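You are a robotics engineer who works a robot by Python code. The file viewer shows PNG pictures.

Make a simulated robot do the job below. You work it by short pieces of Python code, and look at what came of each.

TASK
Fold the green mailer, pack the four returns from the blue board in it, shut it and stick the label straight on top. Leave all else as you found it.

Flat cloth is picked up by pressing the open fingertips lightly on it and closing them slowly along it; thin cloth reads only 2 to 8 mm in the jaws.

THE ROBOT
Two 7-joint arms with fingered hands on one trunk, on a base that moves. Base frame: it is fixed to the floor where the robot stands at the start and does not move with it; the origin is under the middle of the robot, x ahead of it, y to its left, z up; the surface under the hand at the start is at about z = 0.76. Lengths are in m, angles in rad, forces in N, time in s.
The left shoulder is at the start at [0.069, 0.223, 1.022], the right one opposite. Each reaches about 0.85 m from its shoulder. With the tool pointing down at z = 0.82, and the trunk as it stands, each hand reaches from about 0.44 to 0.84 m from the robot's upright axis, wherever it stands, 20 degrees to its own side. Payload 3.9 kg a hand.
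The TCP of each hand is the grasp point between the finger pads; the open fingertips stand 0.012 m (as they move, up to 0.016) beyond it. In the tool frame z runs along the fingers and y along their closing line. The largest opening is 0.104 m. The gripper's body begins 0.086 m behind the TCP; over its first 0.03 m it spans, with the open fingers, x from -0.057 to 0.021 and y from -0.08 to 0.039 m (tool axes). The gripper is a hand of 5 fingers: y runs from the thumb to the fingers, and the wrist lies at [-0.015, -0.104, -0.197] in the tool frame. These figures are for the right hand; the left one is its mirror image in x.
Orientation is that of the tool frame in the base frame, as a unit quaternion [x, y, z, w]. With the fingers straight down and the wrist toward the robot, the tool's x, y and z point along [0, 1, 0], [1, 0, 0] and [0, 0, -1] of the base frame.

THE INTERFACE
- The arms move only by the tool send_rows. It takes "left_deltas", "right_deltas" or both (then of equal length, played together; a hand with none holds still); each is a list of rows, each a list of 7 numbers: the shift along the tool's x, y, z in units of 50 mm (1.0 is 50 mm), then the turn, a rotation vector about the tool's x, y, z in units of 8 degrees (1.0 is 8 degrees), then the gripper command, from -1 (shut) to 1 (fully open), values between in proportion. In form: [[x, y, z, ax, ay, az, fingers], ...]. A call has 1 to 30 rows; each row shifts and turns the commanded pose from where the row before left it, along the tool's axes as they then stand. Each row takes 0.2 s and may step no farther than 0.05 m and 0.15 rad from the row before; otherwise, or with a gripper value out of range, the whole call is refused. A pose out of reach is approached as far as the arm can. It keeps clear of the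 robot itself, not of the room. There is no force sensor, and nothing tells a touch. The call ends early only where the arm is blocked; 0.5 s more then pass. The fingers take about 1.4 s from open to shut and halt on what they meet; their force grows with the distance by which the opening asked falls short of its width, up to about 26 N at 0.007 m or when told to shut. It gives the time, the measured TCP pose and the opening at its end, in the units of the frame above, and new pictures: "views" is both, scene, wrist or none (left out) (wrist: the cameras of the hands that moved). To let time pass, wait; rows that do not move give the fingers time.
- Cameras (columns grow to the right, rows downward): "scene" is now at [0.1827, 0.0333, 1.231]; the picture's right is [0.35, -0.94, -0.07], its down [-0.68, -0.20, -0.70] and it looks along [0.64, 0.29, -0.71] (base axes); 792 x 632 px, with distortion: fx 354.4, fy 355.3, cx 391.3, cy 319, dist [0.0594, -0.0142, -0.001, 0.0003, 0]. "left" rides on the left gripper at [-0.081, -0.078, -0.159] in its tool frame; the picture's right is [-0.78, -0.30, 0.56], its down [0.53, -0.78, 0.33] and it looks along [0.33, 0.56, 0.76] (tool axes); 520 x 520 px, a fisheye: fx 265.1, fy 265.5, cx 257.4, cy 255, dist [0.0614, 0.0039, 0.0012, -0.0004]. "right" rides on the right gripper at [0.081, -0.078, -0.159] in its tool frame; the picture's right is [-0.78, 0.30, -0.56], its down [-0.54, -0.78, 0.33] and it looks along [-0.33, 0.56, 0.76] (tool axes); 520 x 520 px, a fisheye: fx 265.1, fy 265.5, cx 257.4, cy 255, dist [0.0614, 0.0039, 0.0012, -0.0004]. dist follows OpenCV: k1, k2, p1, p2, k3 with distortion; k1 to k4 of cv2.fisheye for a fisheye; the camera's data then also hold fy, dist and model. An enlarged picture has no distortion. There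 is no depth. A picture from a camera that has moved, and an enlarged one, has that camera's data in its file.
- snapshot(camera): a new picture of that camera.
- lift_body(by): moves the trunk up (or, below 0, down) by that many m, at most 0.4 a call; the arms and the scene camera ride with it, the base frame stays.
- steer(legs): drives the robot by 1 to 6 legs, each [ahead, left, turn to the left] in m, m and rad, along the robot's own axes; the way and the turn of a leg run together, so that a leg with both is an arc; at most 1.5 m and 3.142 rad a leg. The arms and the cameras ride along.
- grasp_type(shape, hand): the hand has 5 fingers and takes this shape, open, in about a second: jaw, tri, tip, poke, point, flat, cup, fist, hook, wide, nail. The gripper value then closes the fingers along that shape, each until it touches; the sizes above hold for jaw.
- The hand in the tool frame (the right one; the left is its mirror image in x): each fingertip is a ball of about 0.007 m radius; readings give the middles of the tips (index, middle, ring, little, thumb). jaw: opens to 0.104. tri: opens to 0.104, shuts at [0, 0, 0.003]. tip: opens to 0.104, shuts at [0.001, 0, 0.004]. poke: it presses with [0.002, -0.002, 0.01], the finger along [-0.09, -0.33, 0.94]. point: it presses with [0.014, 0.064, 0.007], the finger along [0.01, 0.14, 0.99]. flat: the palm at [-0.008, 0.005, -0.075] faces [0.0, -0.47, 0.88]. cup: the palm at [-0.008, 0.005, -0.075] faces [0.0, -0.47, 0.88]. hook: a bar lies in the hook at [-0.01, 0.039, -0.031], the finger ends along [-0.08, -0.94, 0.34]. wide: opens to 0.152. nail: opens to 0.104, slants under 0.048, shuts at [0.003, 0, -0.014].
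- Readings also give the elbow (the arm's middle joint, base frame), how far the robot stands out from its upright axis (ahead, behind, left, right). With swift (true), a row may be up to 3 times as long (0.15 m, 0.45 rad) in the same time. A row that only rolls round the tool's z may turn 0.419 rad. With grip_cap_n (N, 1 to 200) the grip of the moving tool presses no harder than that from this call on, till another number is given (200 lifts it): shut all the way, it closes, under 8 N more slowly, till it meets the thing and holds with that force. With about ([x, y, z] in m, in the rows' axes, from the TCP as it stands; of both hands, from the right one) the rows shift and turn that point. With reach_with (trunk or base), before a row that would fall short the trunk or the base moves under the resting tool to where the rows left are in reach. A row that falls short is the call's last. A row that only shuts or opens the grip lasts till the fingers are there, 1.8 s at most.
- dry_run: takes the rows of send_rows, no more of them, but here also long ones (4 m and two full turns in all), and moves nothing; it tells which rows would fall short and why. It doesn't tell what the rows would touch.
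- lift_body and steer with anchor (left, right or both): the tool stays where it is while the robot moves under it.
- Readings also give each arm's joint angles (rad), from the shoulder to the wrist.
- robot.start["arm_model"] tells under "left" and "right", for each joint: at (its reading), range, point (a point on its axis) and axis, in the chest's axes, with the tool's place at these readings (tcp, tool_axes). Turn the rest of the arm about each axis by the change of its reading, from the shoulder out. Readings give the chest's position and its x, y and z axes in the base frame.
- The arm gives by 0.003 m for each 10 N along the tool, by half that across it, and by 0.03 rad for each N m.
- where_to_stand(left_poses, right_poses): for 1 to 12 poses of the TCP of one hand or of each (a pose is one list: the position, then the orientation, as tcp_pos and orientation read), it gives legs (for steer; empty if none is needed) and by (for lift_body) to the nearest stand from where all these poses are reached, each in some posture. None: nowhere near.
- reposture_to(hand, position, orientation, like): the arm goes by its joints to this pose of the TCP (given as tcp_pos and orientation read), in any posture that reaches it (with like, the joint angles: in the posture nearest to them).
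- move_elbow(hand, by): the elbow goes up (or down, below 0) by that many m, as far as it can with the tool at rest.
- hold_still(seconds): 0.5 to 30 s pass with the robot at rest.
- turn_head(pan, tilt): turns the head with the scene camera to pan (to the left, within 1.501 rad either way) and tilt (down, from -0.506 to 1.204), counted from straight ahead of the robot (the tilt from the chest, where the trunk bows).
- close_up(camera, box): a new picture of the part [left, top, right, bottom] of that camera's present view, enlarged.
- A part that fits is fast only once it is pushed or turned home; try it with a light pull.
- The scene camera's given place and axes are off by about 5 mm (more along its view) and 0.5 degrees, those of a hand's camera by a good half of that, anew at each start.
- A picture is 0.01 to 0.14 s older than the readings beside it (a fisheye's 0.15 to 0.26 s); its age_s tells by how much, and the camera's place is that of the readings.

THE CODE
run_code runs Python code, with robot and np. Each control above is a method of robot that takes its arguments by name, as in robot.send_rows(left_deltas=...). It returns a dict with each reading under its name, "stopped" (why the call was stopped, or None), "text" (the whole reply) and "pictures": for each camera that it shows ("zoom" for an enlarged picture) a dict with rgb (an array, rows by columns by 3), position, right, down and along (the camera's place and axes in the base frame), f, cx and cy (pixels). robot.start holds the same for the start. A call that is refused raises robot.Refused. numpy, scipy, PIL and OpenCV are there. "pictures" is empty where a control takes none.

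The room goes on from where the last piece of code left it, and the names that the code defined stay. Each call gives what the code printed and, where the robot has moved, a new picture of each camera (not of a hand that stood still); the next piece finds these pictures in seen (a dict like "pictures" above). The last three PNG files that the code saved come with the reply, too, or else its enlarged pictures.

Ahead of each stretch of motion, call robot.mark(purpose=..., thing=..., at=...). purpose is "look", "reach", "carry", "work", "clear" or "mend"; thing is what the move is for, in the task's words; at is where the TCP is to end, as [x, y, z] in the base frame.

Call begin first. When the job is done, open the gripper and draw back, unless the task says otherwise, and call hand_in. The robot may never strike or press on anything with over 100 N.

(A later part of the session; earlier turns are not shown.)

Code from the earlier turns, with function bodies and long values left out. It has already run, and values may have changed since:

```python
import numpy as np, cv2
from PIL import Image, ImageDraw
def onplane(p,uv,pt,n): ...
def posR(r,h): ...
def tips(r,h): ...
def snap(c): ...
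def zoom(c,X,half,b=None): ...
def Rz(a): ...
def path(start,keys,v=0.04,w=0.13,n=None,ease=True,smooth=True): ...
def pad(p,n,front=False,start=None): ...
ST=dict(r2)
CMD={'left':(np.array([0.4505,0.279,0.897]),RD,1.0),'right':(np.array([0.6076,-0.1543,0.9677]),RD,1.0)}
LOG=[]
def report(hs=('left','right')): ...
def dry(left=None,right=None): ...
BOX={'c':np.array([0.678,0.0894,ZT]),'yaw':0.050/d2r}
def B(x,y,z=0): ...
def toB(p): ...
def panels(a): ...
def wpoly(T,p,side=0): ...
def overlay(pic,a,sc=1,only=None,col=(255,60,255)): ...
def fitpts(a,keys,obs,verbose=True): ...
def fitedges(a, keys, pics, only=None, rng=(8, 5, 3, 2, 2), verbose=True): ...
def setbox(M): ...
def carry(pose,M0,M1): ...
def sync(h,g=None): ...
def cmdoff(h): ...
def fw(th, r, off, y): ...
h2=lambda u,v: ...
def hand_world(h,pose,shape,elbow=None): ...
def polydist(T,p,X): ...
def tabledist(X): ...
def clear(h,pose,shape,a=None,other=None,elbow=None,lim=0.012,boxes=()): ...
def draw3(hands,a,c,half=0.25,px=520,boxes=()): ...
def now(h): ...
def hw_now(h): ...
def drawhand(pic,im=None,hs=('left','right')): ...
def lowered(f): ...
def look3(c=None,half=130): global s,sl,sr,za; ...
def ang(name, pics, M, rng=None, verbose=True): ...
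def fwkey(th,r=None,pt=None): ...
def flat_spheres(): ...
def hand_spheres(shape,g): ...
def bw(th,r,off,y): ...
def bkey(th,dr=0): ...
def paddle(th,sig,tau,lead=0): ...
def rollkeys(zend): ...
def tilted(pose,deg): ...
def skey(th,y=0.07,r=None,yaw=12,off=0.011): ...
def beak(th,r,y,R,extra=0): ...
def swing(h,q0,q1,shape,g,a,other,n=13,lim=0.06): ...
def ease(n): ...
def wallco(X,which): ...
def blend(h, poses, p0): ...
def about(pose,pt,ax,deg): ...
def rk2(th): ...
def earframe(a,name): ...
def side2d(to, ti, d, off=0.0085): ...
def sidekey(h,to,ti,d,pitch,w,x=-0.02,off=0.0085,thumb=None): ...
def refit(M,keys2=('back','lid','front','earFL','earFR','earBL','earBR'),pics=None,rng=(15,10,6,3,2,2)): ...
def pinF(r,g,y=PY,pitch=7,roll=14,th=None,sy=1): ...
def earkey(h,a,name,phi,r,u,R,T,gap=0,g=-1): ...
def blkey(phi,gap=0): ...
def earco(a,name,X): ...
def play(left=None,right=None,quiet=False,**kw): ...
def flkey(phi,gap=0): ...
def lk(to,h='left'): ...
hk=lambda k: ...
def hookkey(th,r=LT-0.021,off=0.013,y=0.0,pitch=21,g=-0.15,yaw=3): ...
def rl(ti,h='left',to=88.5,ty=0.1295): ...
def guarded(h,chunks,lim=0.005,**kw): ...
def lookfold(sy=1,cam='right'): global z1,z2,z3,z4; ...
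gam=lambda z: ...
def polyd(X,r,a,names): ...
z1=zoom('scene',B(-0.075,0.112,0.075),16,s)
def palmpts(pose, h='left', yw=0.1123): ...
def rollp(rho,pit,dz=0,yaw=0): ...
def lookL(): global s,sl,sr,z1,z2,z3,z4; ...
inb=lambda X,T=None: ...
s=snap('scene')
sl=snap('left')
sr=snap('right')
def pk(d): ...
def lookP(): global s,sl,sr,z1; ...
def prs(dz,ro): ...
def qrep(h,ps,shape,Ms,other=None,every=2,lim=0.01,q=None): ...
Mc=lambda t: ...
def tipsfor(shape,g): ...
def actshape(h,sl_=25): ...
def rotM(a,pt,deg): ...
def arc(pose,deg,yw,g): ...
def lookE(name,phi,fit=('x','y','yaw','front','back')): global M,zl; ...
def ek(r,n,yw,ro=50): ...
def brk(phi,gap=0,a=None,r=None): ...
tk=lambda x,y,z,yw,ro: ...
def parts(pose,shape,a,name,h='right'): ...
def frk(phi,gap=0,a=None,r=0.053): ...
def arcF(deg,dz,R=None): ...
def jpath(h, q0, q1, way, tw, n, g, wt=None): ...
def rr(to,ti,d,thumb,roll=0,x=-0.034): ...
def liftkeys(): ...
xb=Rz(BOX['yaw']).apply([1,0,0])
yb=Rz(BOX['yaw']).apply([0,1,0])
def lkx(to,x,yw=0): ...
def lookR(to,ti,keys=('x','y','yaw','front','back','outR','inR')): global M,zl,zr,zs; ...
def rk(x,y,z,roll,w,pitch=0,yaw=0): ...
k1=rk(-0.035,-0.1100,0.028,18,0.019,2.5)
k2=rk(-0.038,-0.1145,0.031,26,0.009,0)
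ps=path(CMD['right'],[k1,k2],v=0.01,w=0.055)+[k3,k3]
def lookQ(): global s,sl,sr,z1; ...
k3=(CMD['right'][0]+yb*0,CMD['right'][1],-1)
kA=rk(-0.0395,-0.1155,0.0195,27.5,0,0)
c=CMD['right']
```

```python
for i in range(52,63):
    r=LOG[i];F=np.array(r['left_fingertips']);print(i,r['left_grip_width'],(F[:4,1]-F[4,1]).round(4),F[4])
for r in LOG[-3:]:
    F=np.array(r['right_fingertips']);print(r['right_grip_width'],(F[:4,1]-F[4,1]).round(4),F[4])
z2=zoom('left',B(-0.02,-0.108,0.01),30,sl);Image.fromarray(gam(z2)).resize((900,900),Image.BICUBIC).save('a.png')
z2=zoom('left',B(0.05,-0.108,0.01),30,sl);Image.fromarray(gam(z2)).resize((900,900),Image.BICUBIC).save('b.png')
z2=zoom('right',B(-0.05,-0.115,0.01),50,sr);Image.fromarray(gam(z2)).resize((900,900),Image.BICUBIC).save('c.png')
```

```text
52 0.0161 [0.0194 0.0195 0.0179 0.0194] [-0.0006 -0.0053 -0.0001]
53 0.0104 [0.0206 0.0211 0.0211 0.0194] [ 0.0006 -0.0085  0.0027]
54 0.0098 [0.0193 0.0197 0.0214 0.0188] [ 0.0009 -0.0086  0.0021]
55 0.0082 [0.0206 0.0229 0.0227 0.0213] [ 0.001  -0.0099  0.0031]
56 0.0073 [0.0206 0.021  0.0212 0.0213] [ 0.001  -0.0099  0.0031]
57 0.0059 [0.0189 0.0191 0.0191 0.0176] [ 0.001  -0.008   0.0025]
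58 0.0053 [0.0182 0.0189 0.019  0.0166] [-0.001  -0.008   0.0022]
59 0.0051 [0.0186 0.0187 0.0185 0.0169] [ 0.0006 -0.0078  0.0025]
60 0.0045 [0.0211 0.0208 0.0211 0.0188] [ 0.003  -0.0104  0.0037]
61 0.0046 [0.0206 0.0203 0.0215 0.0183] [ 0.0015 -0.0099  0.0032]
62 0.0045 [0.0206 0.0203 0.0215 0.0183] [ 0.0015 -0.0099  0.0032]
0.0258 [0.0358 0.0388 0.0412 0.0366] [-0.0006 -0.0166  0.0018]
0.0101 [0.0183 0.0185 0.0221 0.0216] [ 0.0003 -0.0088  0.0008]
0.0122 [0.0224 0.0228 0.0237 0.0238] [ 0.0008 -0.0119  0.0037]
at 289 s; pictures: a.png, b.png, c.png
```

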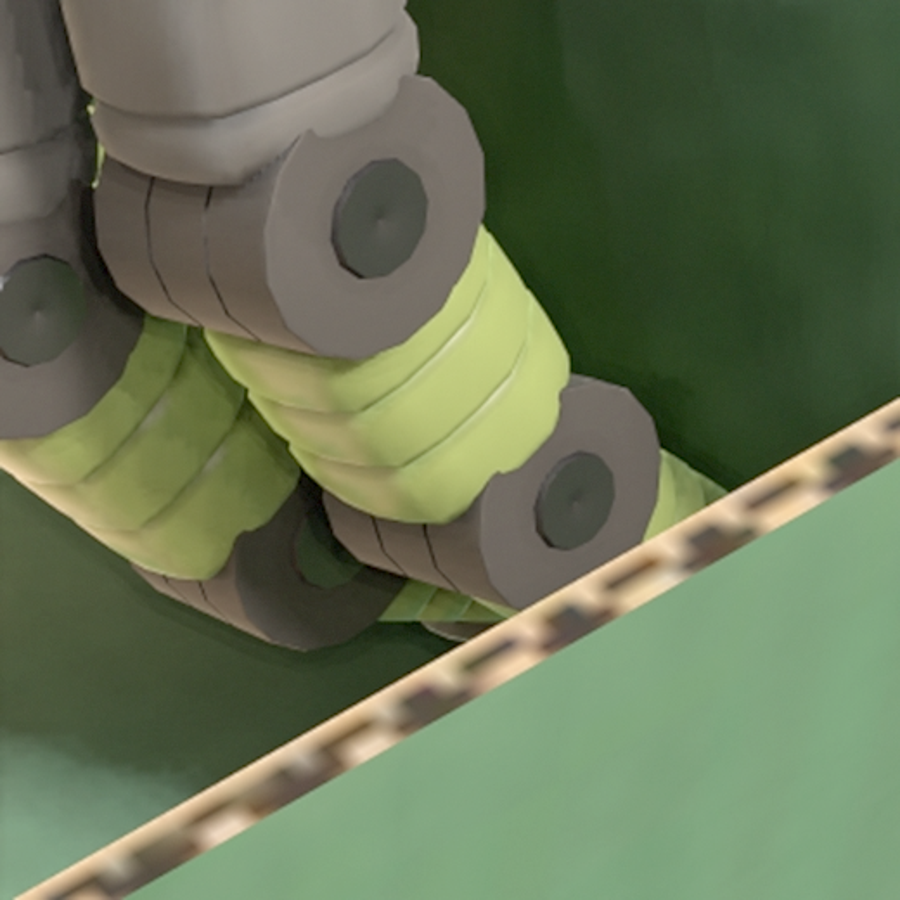

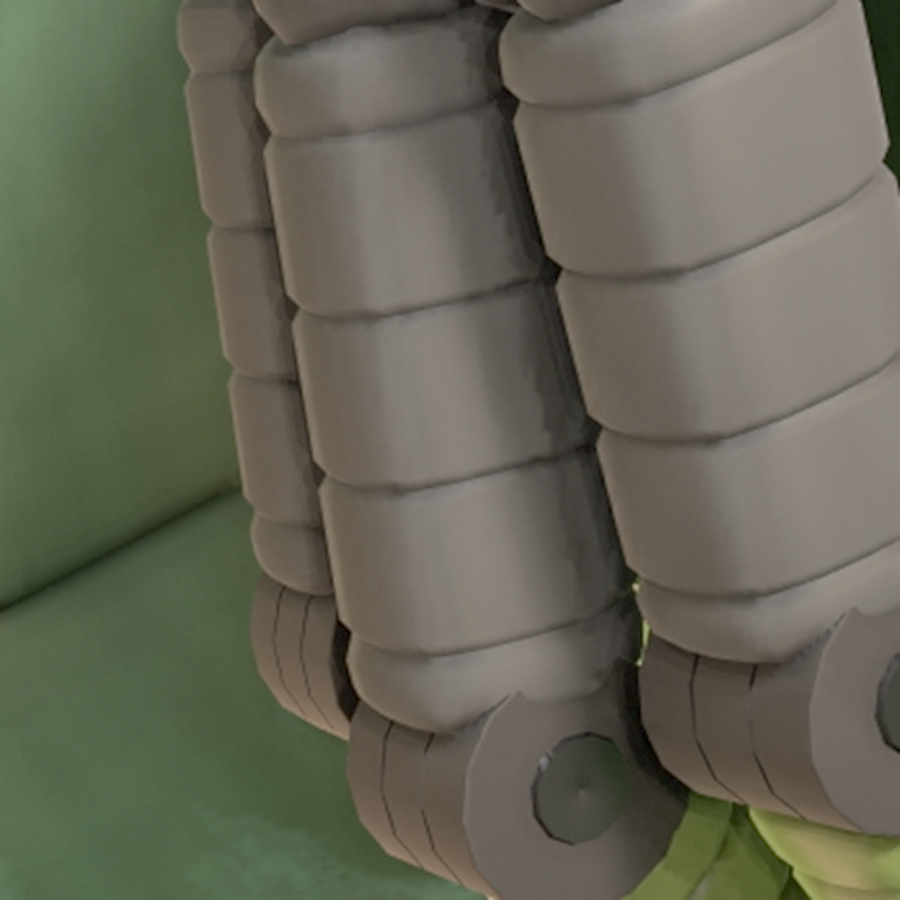

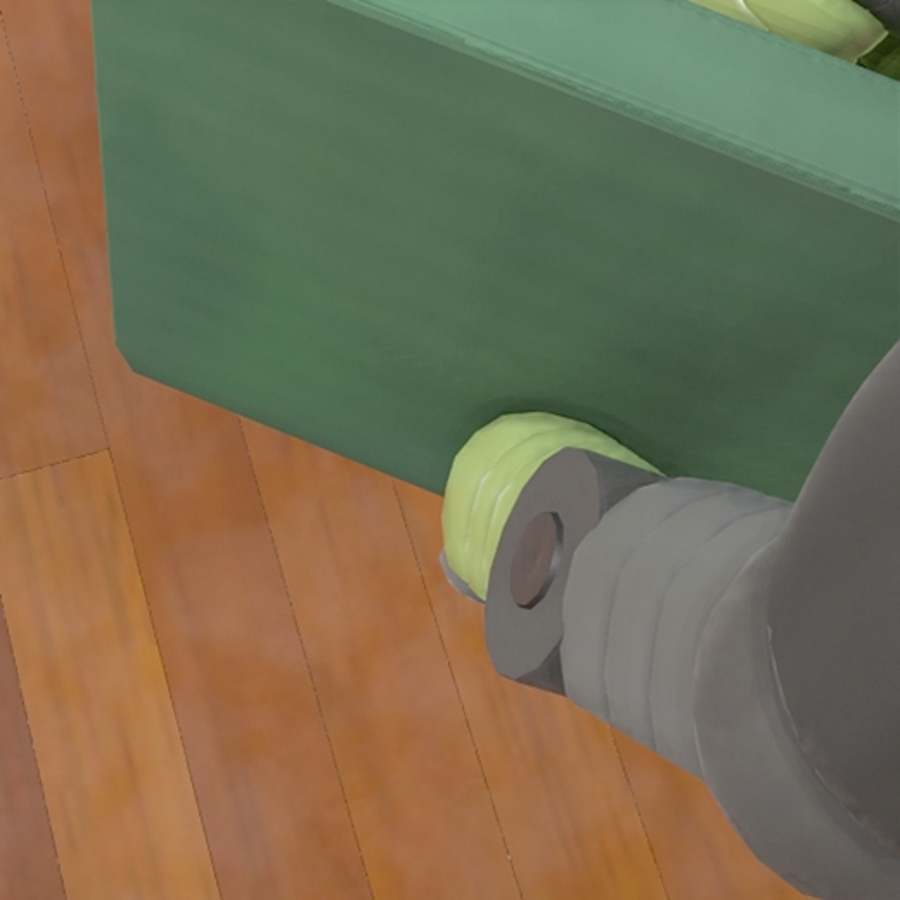

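```python
kB=rk(-0.0405,-0.116,0.0150,30,0,0)
c=CMD['right']
guarded('right',[[c,c]+path(c,[kB],v=0.002,w=0.03)],0.014,grip_cap_n=12)
report();print(toB(tips(ST,'right')));F=np.array(ST['right_fingertips']);print((F[:4,1]-F[4,1]).round(4))
lookQ()
```

```text
0 err mm (box) [ 0.   2.4 11.7] w 0.0114 cmd w 0.0000
left pos [0.3407 0.192  0.7946] err mm [0.4 1.2 6.1] rot err deg [-0.3 -0.4 -0.5] w 0.0 jaw q [2.096, 0.635, -2.253, 1.503, -0.508, 0.588, 2.648] elbow [0.1152, 0.497, 1.0969]
right pos [0.299  0.0681 0.7867] err mm [ 1.4  1.9 11.7] rot err deg [-1.3 -2.3  0.6] w 0.0114 jaw q [1.267, 0.517, -1.0, 1.52, 1.609, -1.215, -0.024] elbow [0.1102, -0.2805, 0.8891]
[[-0.0466 -0.105   0.0262]
 [-0.0321 -0.1026  0.0206]
 [-0.017  -0.1015  0.0143]
 [ 0.0025 -0.1013  0.0171]
 [-0.0417 -0.1246  0.025 ]]
[0.0197 0.0219 0.0228 0.0228]
roll 27.3 pitch 0.3 TCP [-0.0405 -0.1136  0.0267]
at 290 s; pictures: scene, a.png, b.png, c.png
```

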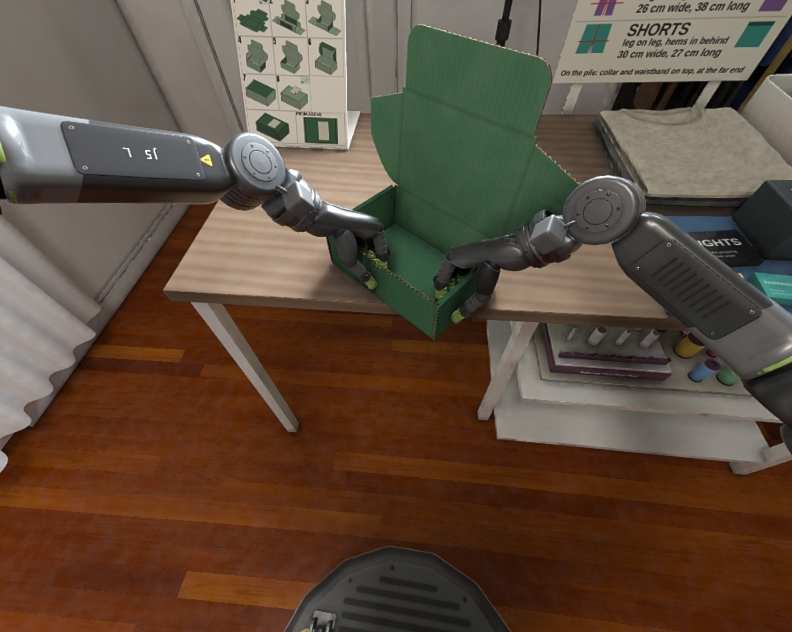

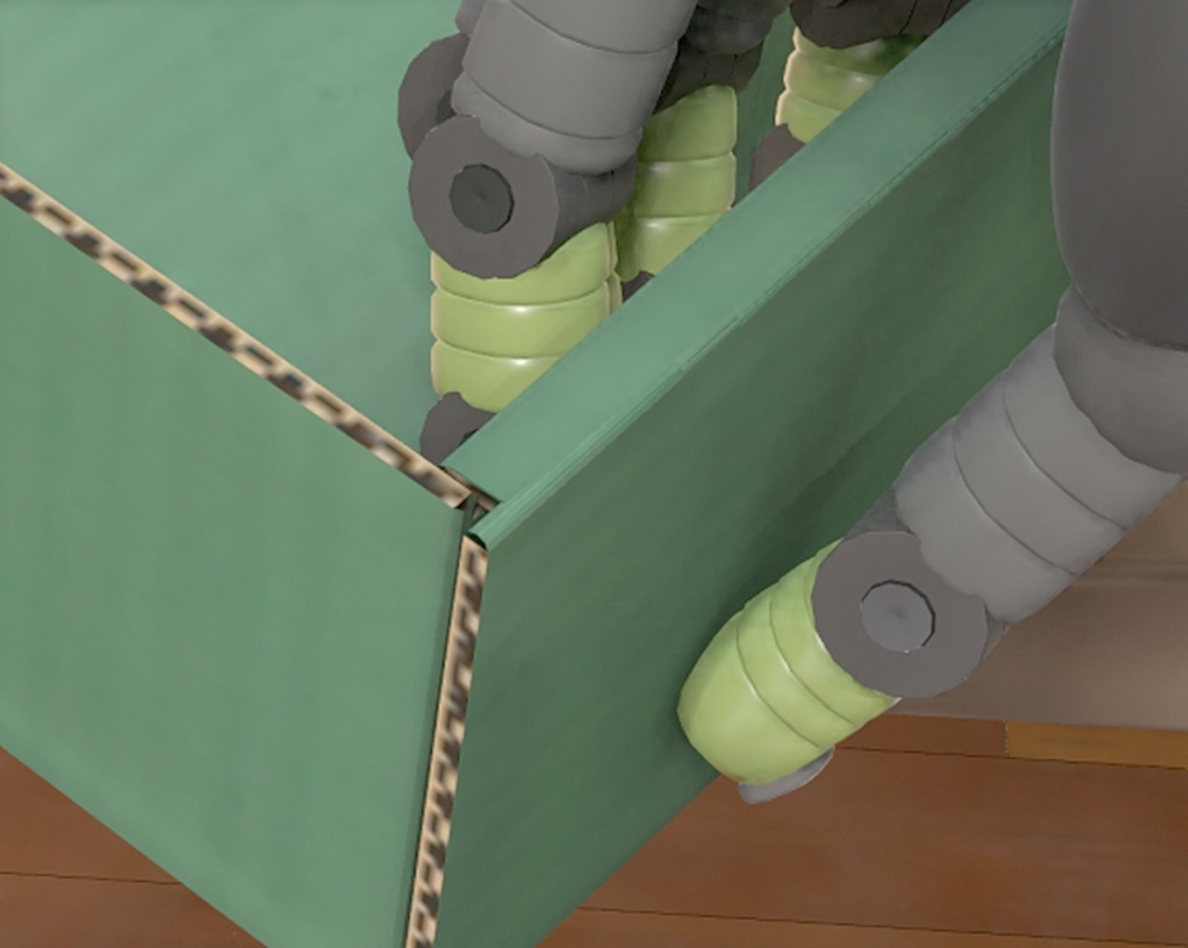

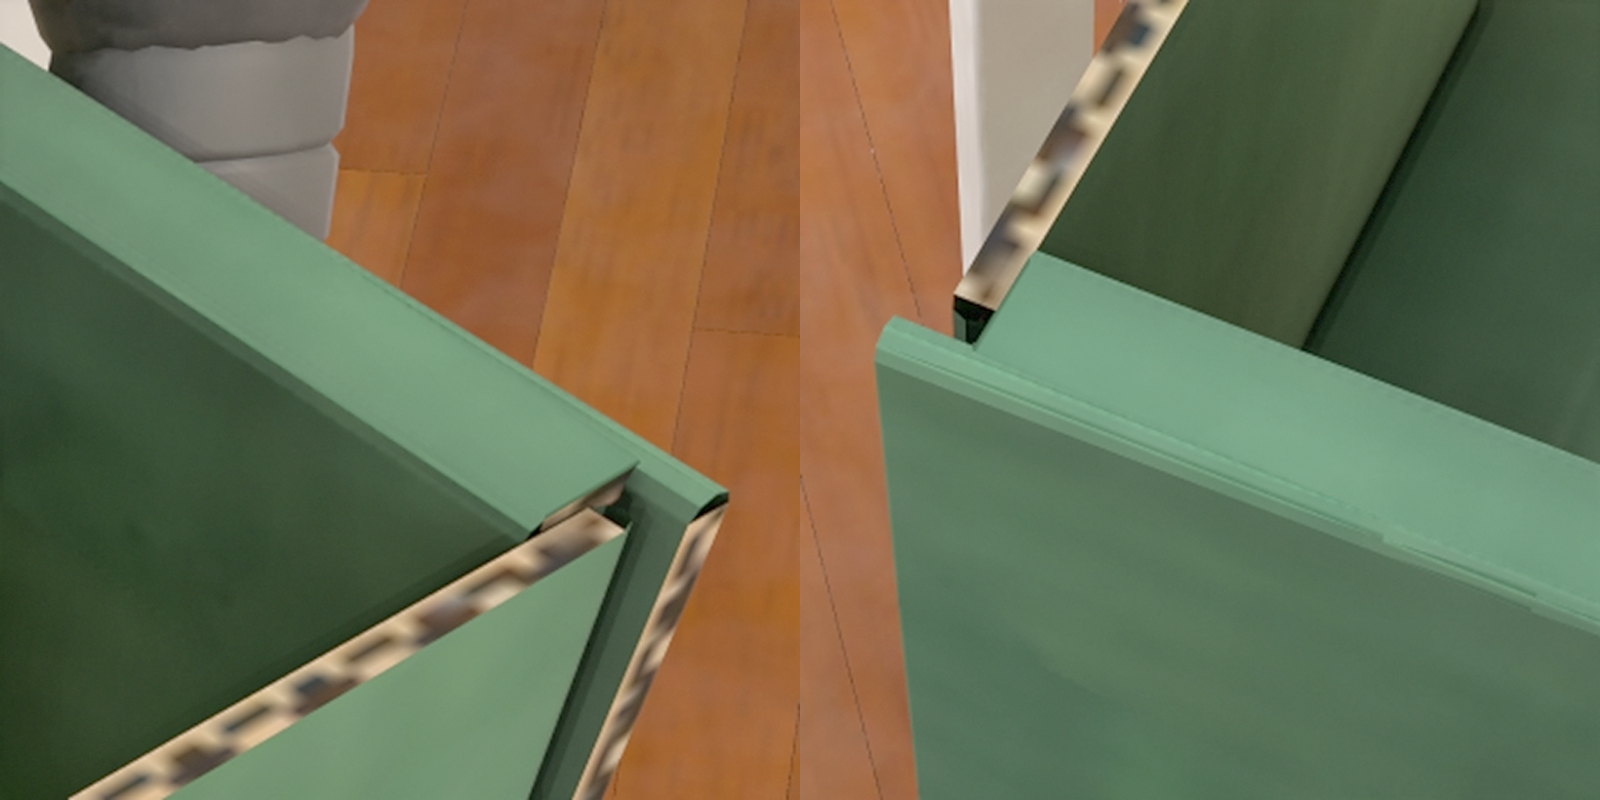

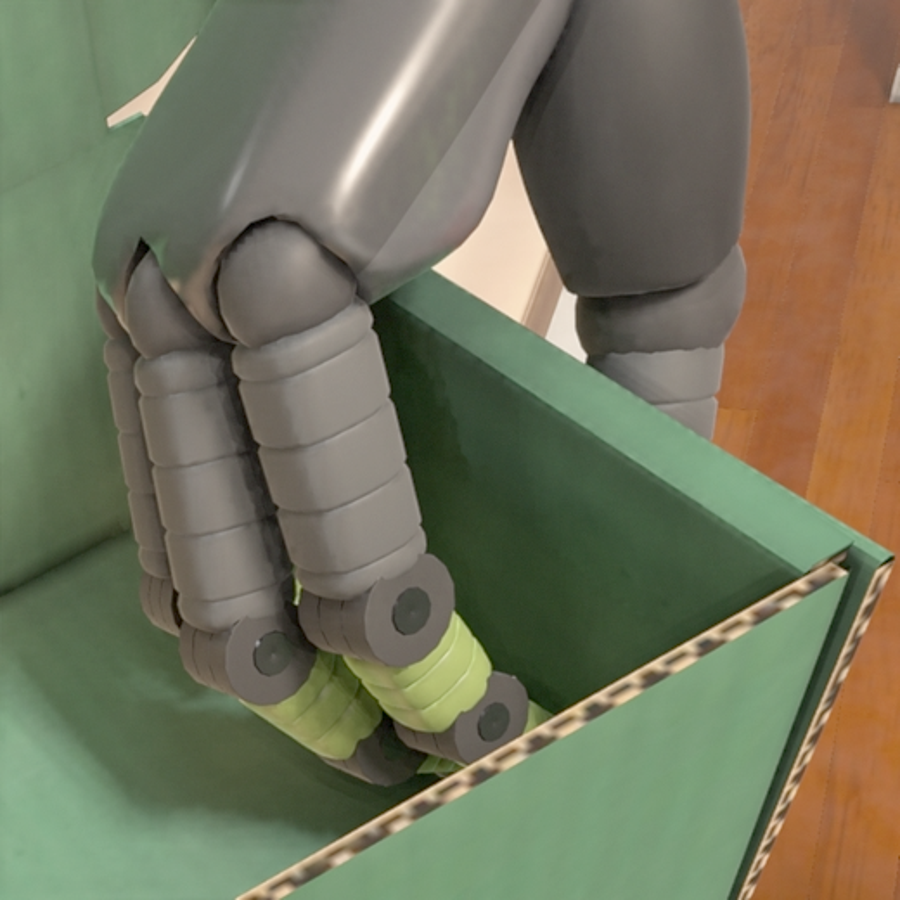

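```python
kC=rk(-0.0412,-0.116,0.0112,31.2,0,0)
c=CMD['right'];z0=z1
guarded('right',[pad(path(c,[kC],v=0.002,w=0.03),6)],0.017)
report();print(toB(tips(ST,'right')));F=np.array(ST['right_fingertips']);print((F[:4,1]-F[4,1]).round(4))
print(ST['text'])
lookQ()
```

```text
0 err mm (box) [ 0.7  2.8 15. ] w 0.0116 cmd w 0.0000
left pos [0.3413 0.1925 0.7942] err mm [1.  1.7 5.7] rot err deg [-0.3 -0.5 -0. ] w 0.0 jaw q [2.098, 0.635, -2.255, 1.501, -0.508, 0.585, 2.651] elbow [0.1152, 0.497, 1.0969]
right pos [0.2992 0.0685 0.7862] err mm [ 2.2  1.9 15. ] rot err deg [-2.  -3.5  0.8] w 0.0116 jaw q [1.267, 0.513, -0.998, 1.515, 1.611, -1.215, -0.03] elbow [0.1112, -0.2801, 0.887]
[[-0.046  -0.1041  0.0264]
 [-0.031  -0.1041  0.0192]
 [-0.017  -0.101   0.0139]
 [ 0.0024 -0.1008  0.0167]
 [-0.0418 -0.1242  0.0245]]
[0.0202 0.0199 0.0228 0.0228]
clock: 291.4
left_tcp_pos: [0.3413, 0.1925, 0.7942]
left_orientation: [0.91, 0.365, -0.182, 0.078]
left_grip_width: 0.0
left_shape: jaw
left_fingertips: [[-0.0095, 0.0069, 0.0049], [0.0108, 0.0052, 0.0019], [0.0268, 0.0024, -0.0022], [0.0429, 0.0036, -0.0122], [-0.0041, -0.0047, 0.0026]]
left_joint angles: [2.098, 0.635, -2.255, 1.501, -0.508, 0.585, 2.651]
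left_elbow: [0.1152, 0.497, 1.0969]
right_tcp_pos: [0.2992, 0.0685, 0.7862]
right_orientation: [0.286, 0.929, 0.072, -0.224]
right_grip_width: 0.0116
right_shape: jaw
right_fingertips: [[0.0048, 0.0092, 0.0023], [-0.0118, 0.0089, 0.0019], [-0.0267, 0.0118, 0.0002], [-0.0427, 0.0118, -0.0112], [0.0005, -0.011, 0.0021]]
right_joint angles: [1.267, 0.513, -0.998, 1.515, 1.611, -1.215, -0.03]
right_elbow: [0.1112, -0.2801, 0.887]
right joints allow a turn about the tool's z of: [2.793, -1.396]
trunk travel left (down, up): [-0.15, 0.241]
robot x, y, heading: [-0.2194, 0.0948, -0.004]
stands out: [0.642, 0.433, 0.486, 0.449]
chest position: [-0.1899, 0.0902, 1.0301]
chest axes: [[0.9788, -0.0011, -0.2046], [0.0011, 1.0, -0.0003], [0.2046, 0.0, 0.9788]]
head pan, tilt: [0.15, 0.719]
roll 27.2 pitch 0.3 TCP [-0.0405 -0.1132  0.0262]
at 291 s; pictures: scene, a.png, b.png, c.png
```

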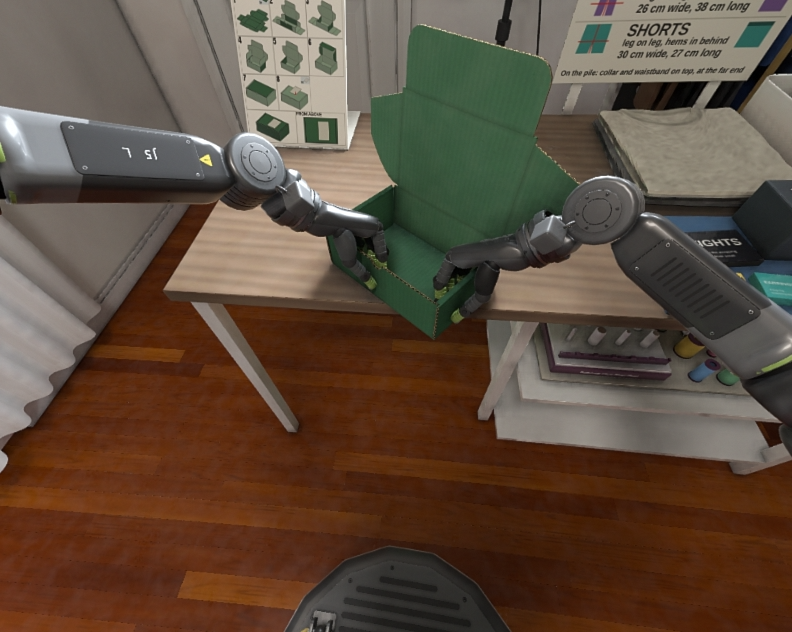

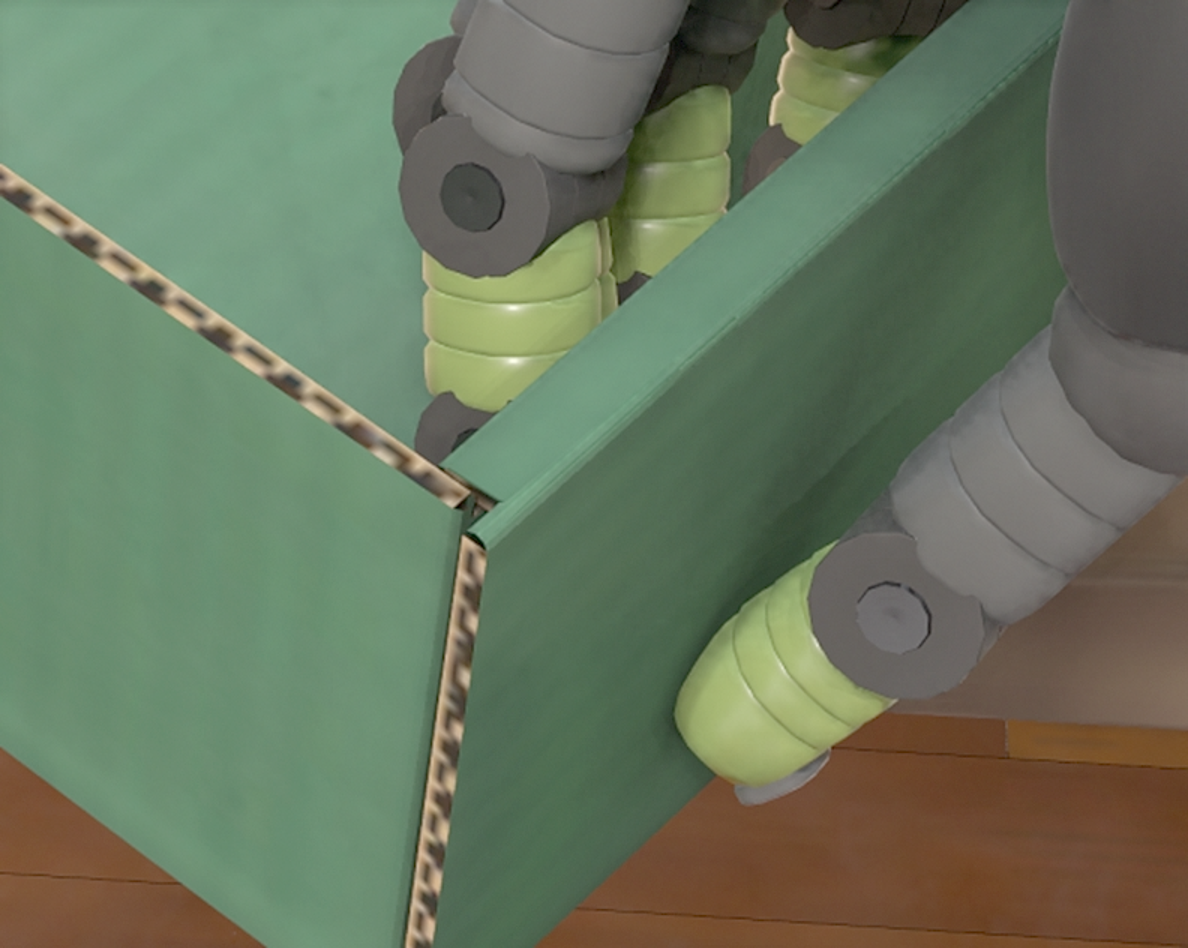

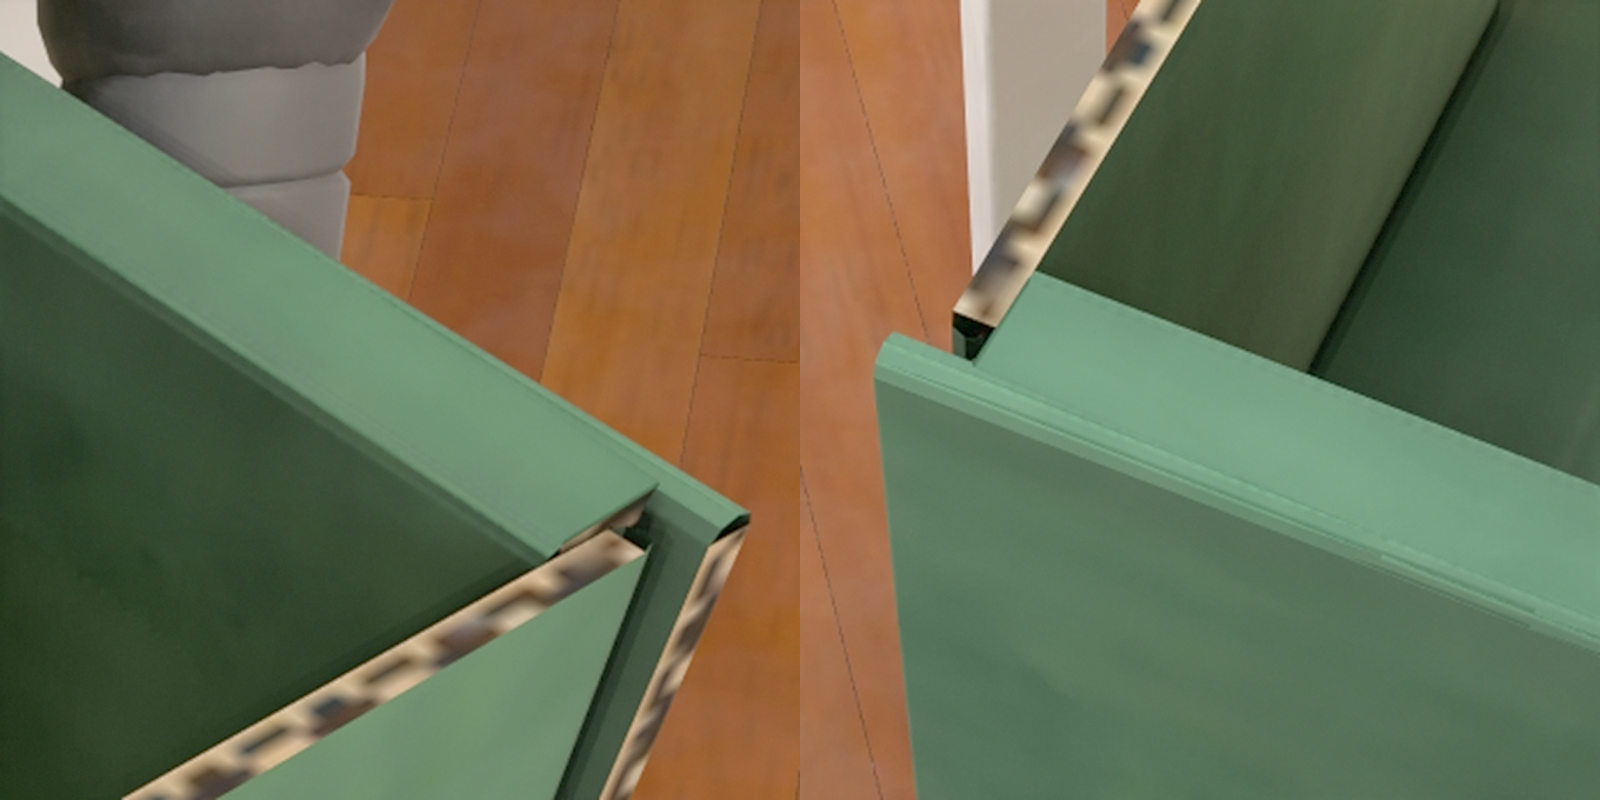

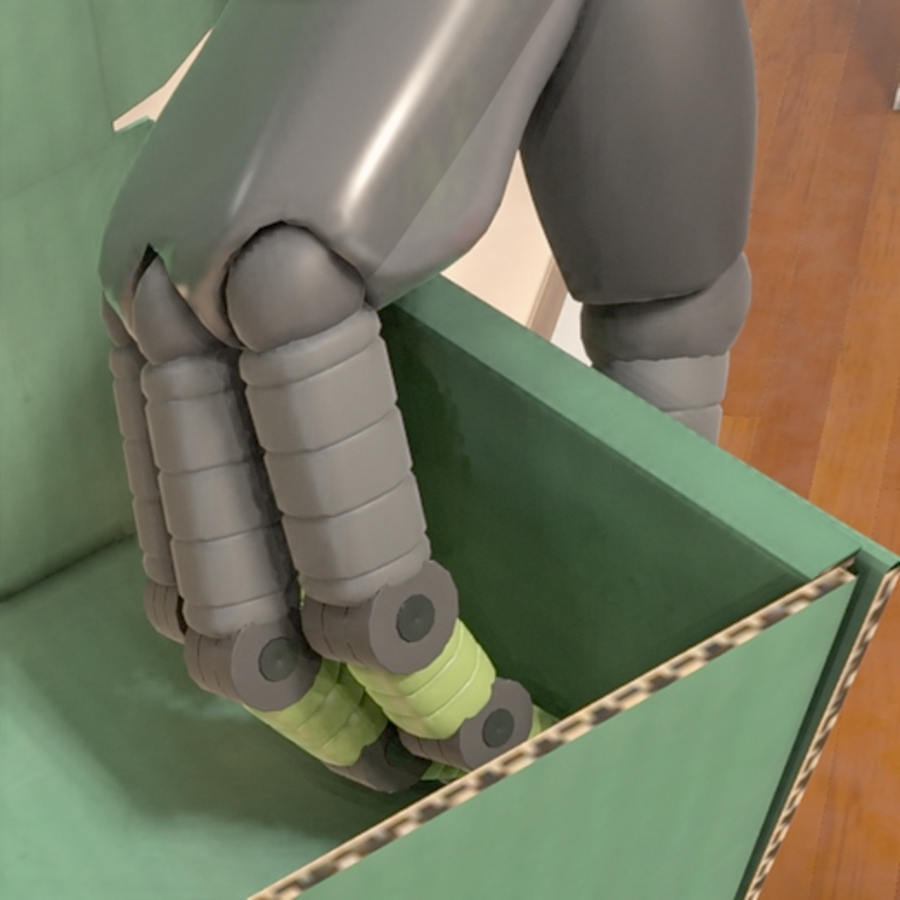

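```python
zA=zoom('left',B(-0.072,-0.114,0.080),9,sl)
zB=zoom('right',B(-0.072,0.114,0.080),9,sr)
zC=zoom('scene',B(-0.072,-0.114,0.080),10,s)
for z,n in((zA,'a'),(zB,'b'),(zC,'c')):
    print(z['rgb'].shape,toB(z['position']));im=Image.fromarray(gam(z));im.resize((im.width*2,im.height*2),Image.BICUBIC).save(n+'.png')
```

```text
(520, 520, 3) [-0.1549  0.0139  0.2022]
(520, 520, 3) [-0.0414 -0.1904  0.2022]
(632, 792, 3) [-0.3319 -0.2759  0.4498]
at 291 s; pictures: a.png, b.png, c.png
```

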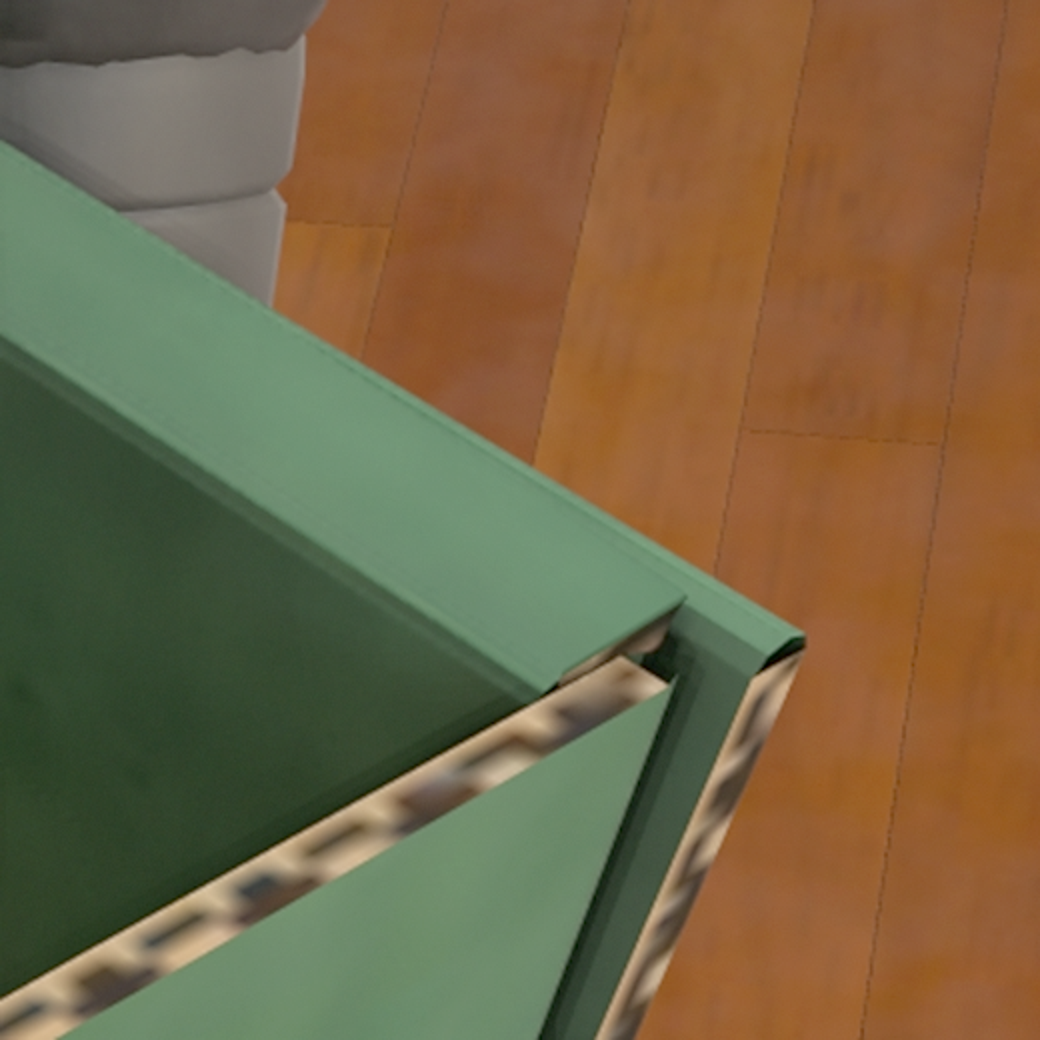

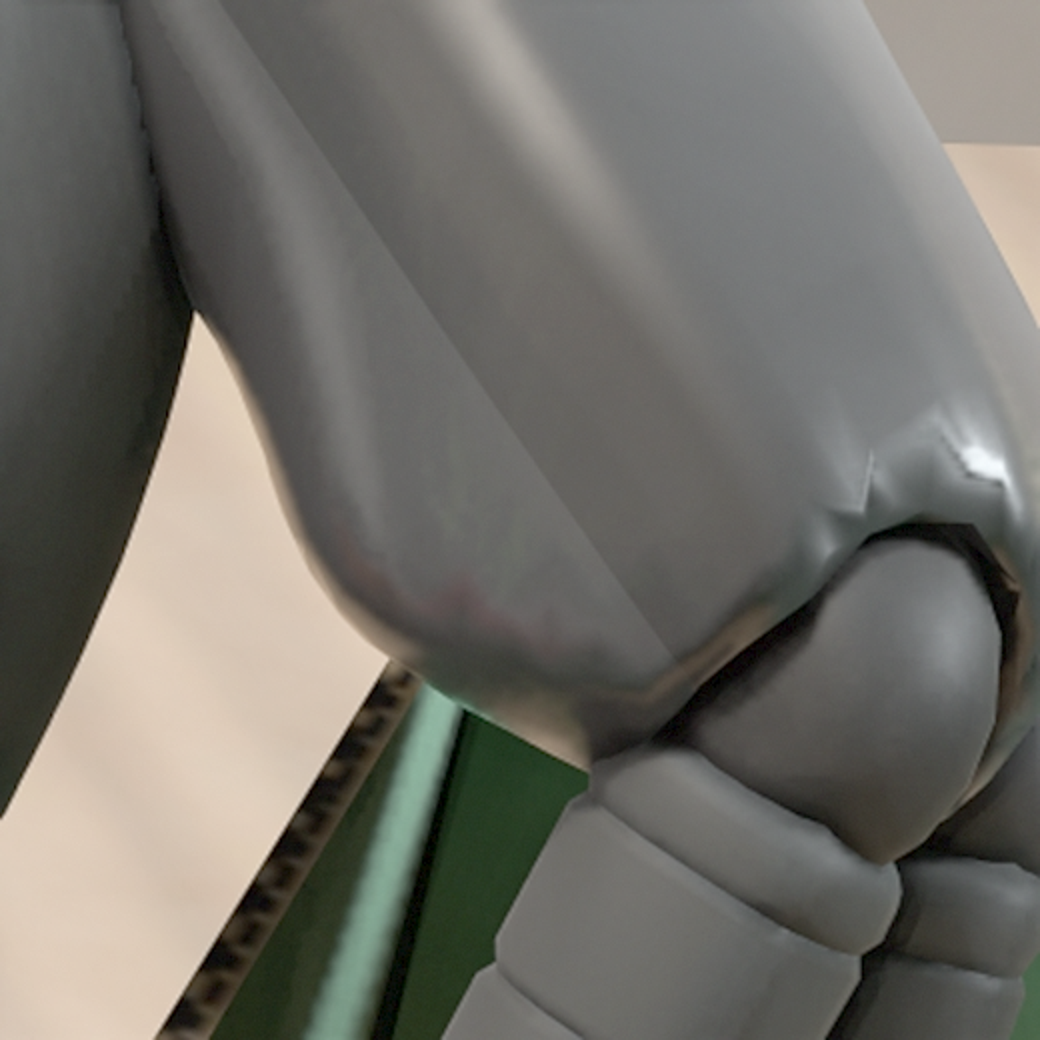

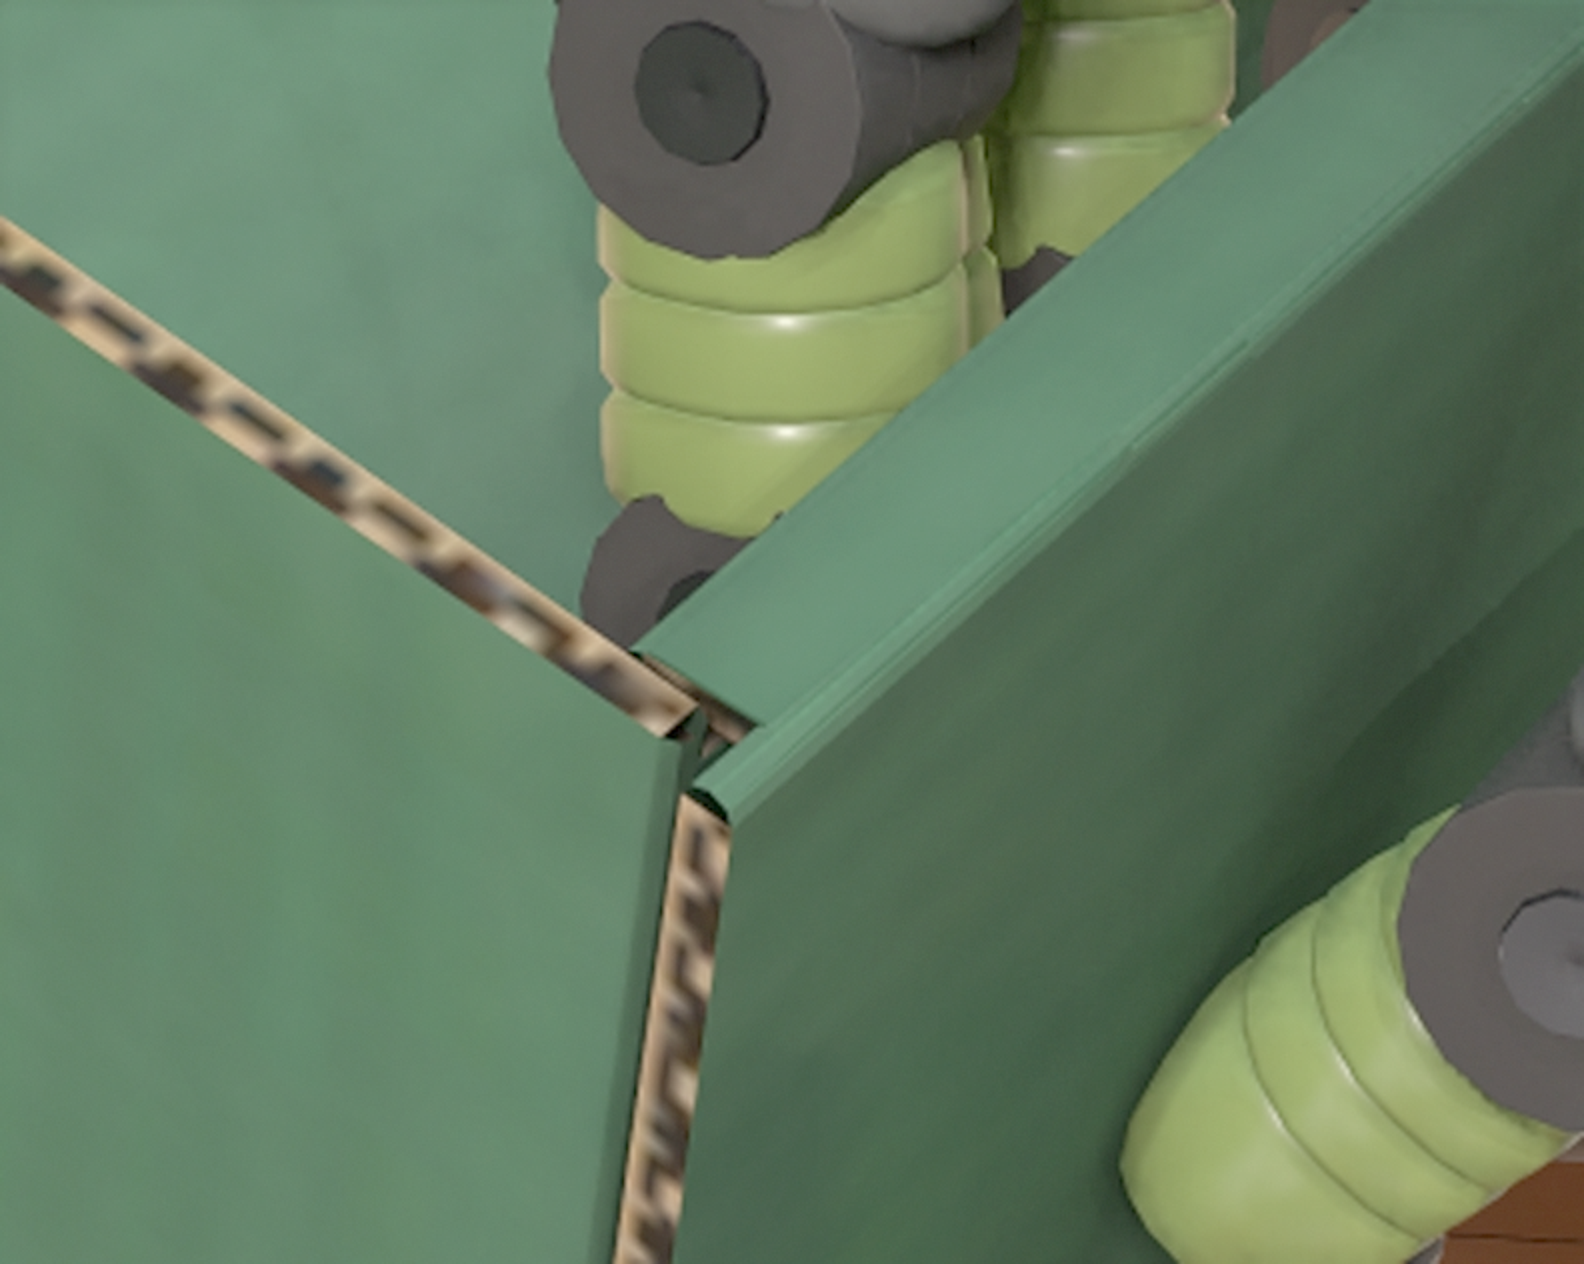

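```python
def alpha(z,a,b,c,d):
    P=[toB(onplane(z,(np.array(u)+.5)/2-.5,B(-0.0735,0,0),xb)) for u in(a,b,c,d)]
    f=lambda p,q:np.degrees(np.arctan2(q[2]-p[2],q[1]-p[1]))
    print(np.round(P,4),'spine %.1f front edge %.1f'%(f(P[0],P[1]),f(P[2],P[3])))
alpha(zA,(685,600),(564,671),(622,656),(0,997))
alpha(zC,(765,725),(645,654),(695,708),(0,217))
```

```text
[[-0.0748 -0.1227  0.0731]
 [-0.0747 -0.1163  0.0731]
 [-0.0747 -0.1198  0.0717]
 [-0.0744 -0.087   0.0733]] spine -0.1 front edge 2.7
[[-0.0747 -0.1147  0.0778]
 [-0.0746 -0.1085  0.0772]
 [-0.0747 -0.1113  0.076 ]
 [-0.0743 -0.0736  0.0775]] spine -5.1 front edge 2.3
at 291 s; pictures: none, as the robot has not moved
```

```python
pa,Ra=posR(ST,'right')
k0=(pa+[0,0,0.0015],Ra,-1)
robot.mark(purpose='work',thing='right wall of the mailer (ease off and check that the tabs hold)',at=[float(v) for v in k0[0]])
guarded('right',[pad(path(CMD['right'],[k0],v=0.005,w=0.05),6)],0.01)
report();print(toB(tips(ST,'right')))
lookQ()
zA=zoom('left',B(-0.072,-0.114,0.080),9,sl);zC=zoom('scene',B(-0.072,-0.114,0.080),10,s)
for z,n in((zA,'a'),(zC,'b')):
    im=Image.fromarray(gam(z));im.resize((im.width*2,im.height*2),Image.BICUBIC).save(n+'.png')
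print(robot.start['arm_model']['left']['range'],robot.start['arm_model']['right']['range'])
```

```text
0 err mm (box) [-0.9 -0.1 -1.7] w 0.0116 cmd w 0.0000
left pos [0.3416 0.1924 0.793 ] err mm [1.3 1.6 4.5] rot err deg [-0.3 -0.4 -0.5] w 0.0 jaw q [2.105, 0.637, -2.257, 1.51, -0.51, 0.586, 2.653] elbow [0.1128, 0.4943, 1.0984]
right pos [0.2984 0.069  0.786 ] err mm [-0.8  0.5 -1.7] rot err deg [-0.5 -0.1  0. ] w 0.0116 jaw q [1.272, 0.517, -0.998, 1.534, 1.597, -1.22, -0.009] elbow [0.1121, -0.2816, 0.8896]
[[-0.0469 -0.1041  0.0261]
 [-0.0325 -0.1032  0.0187]
 [-0.0179 -0.1011  0.0138]
 [ 0.0009 -0.1003  0.017 ]
 [-0.0421 -0.1247  0.0238]]
roll 26.8 pitch -0.1 TCP [-0.0415 -0.1132  0.026 ]
[[-1.15192, 2.96706], [-0.40143, 2.56563], [-2.56563, 2.56563], [0.03491, 2.51327], [-2.86234, 2.86234], [-2.00713, 2.00713], [-3.00197, 3.00197]] [[-1.15192, 2.96706], [-0.40143, 2.56563], [-2.56563, 2.56563], [0.03491, 2.51327], [-2.86234, 2.86234], [-2.00713, 2.00713], [-3.00197, 3.00197]]
at 293 s; pictures: scene, c.png, a.png, b.png
```

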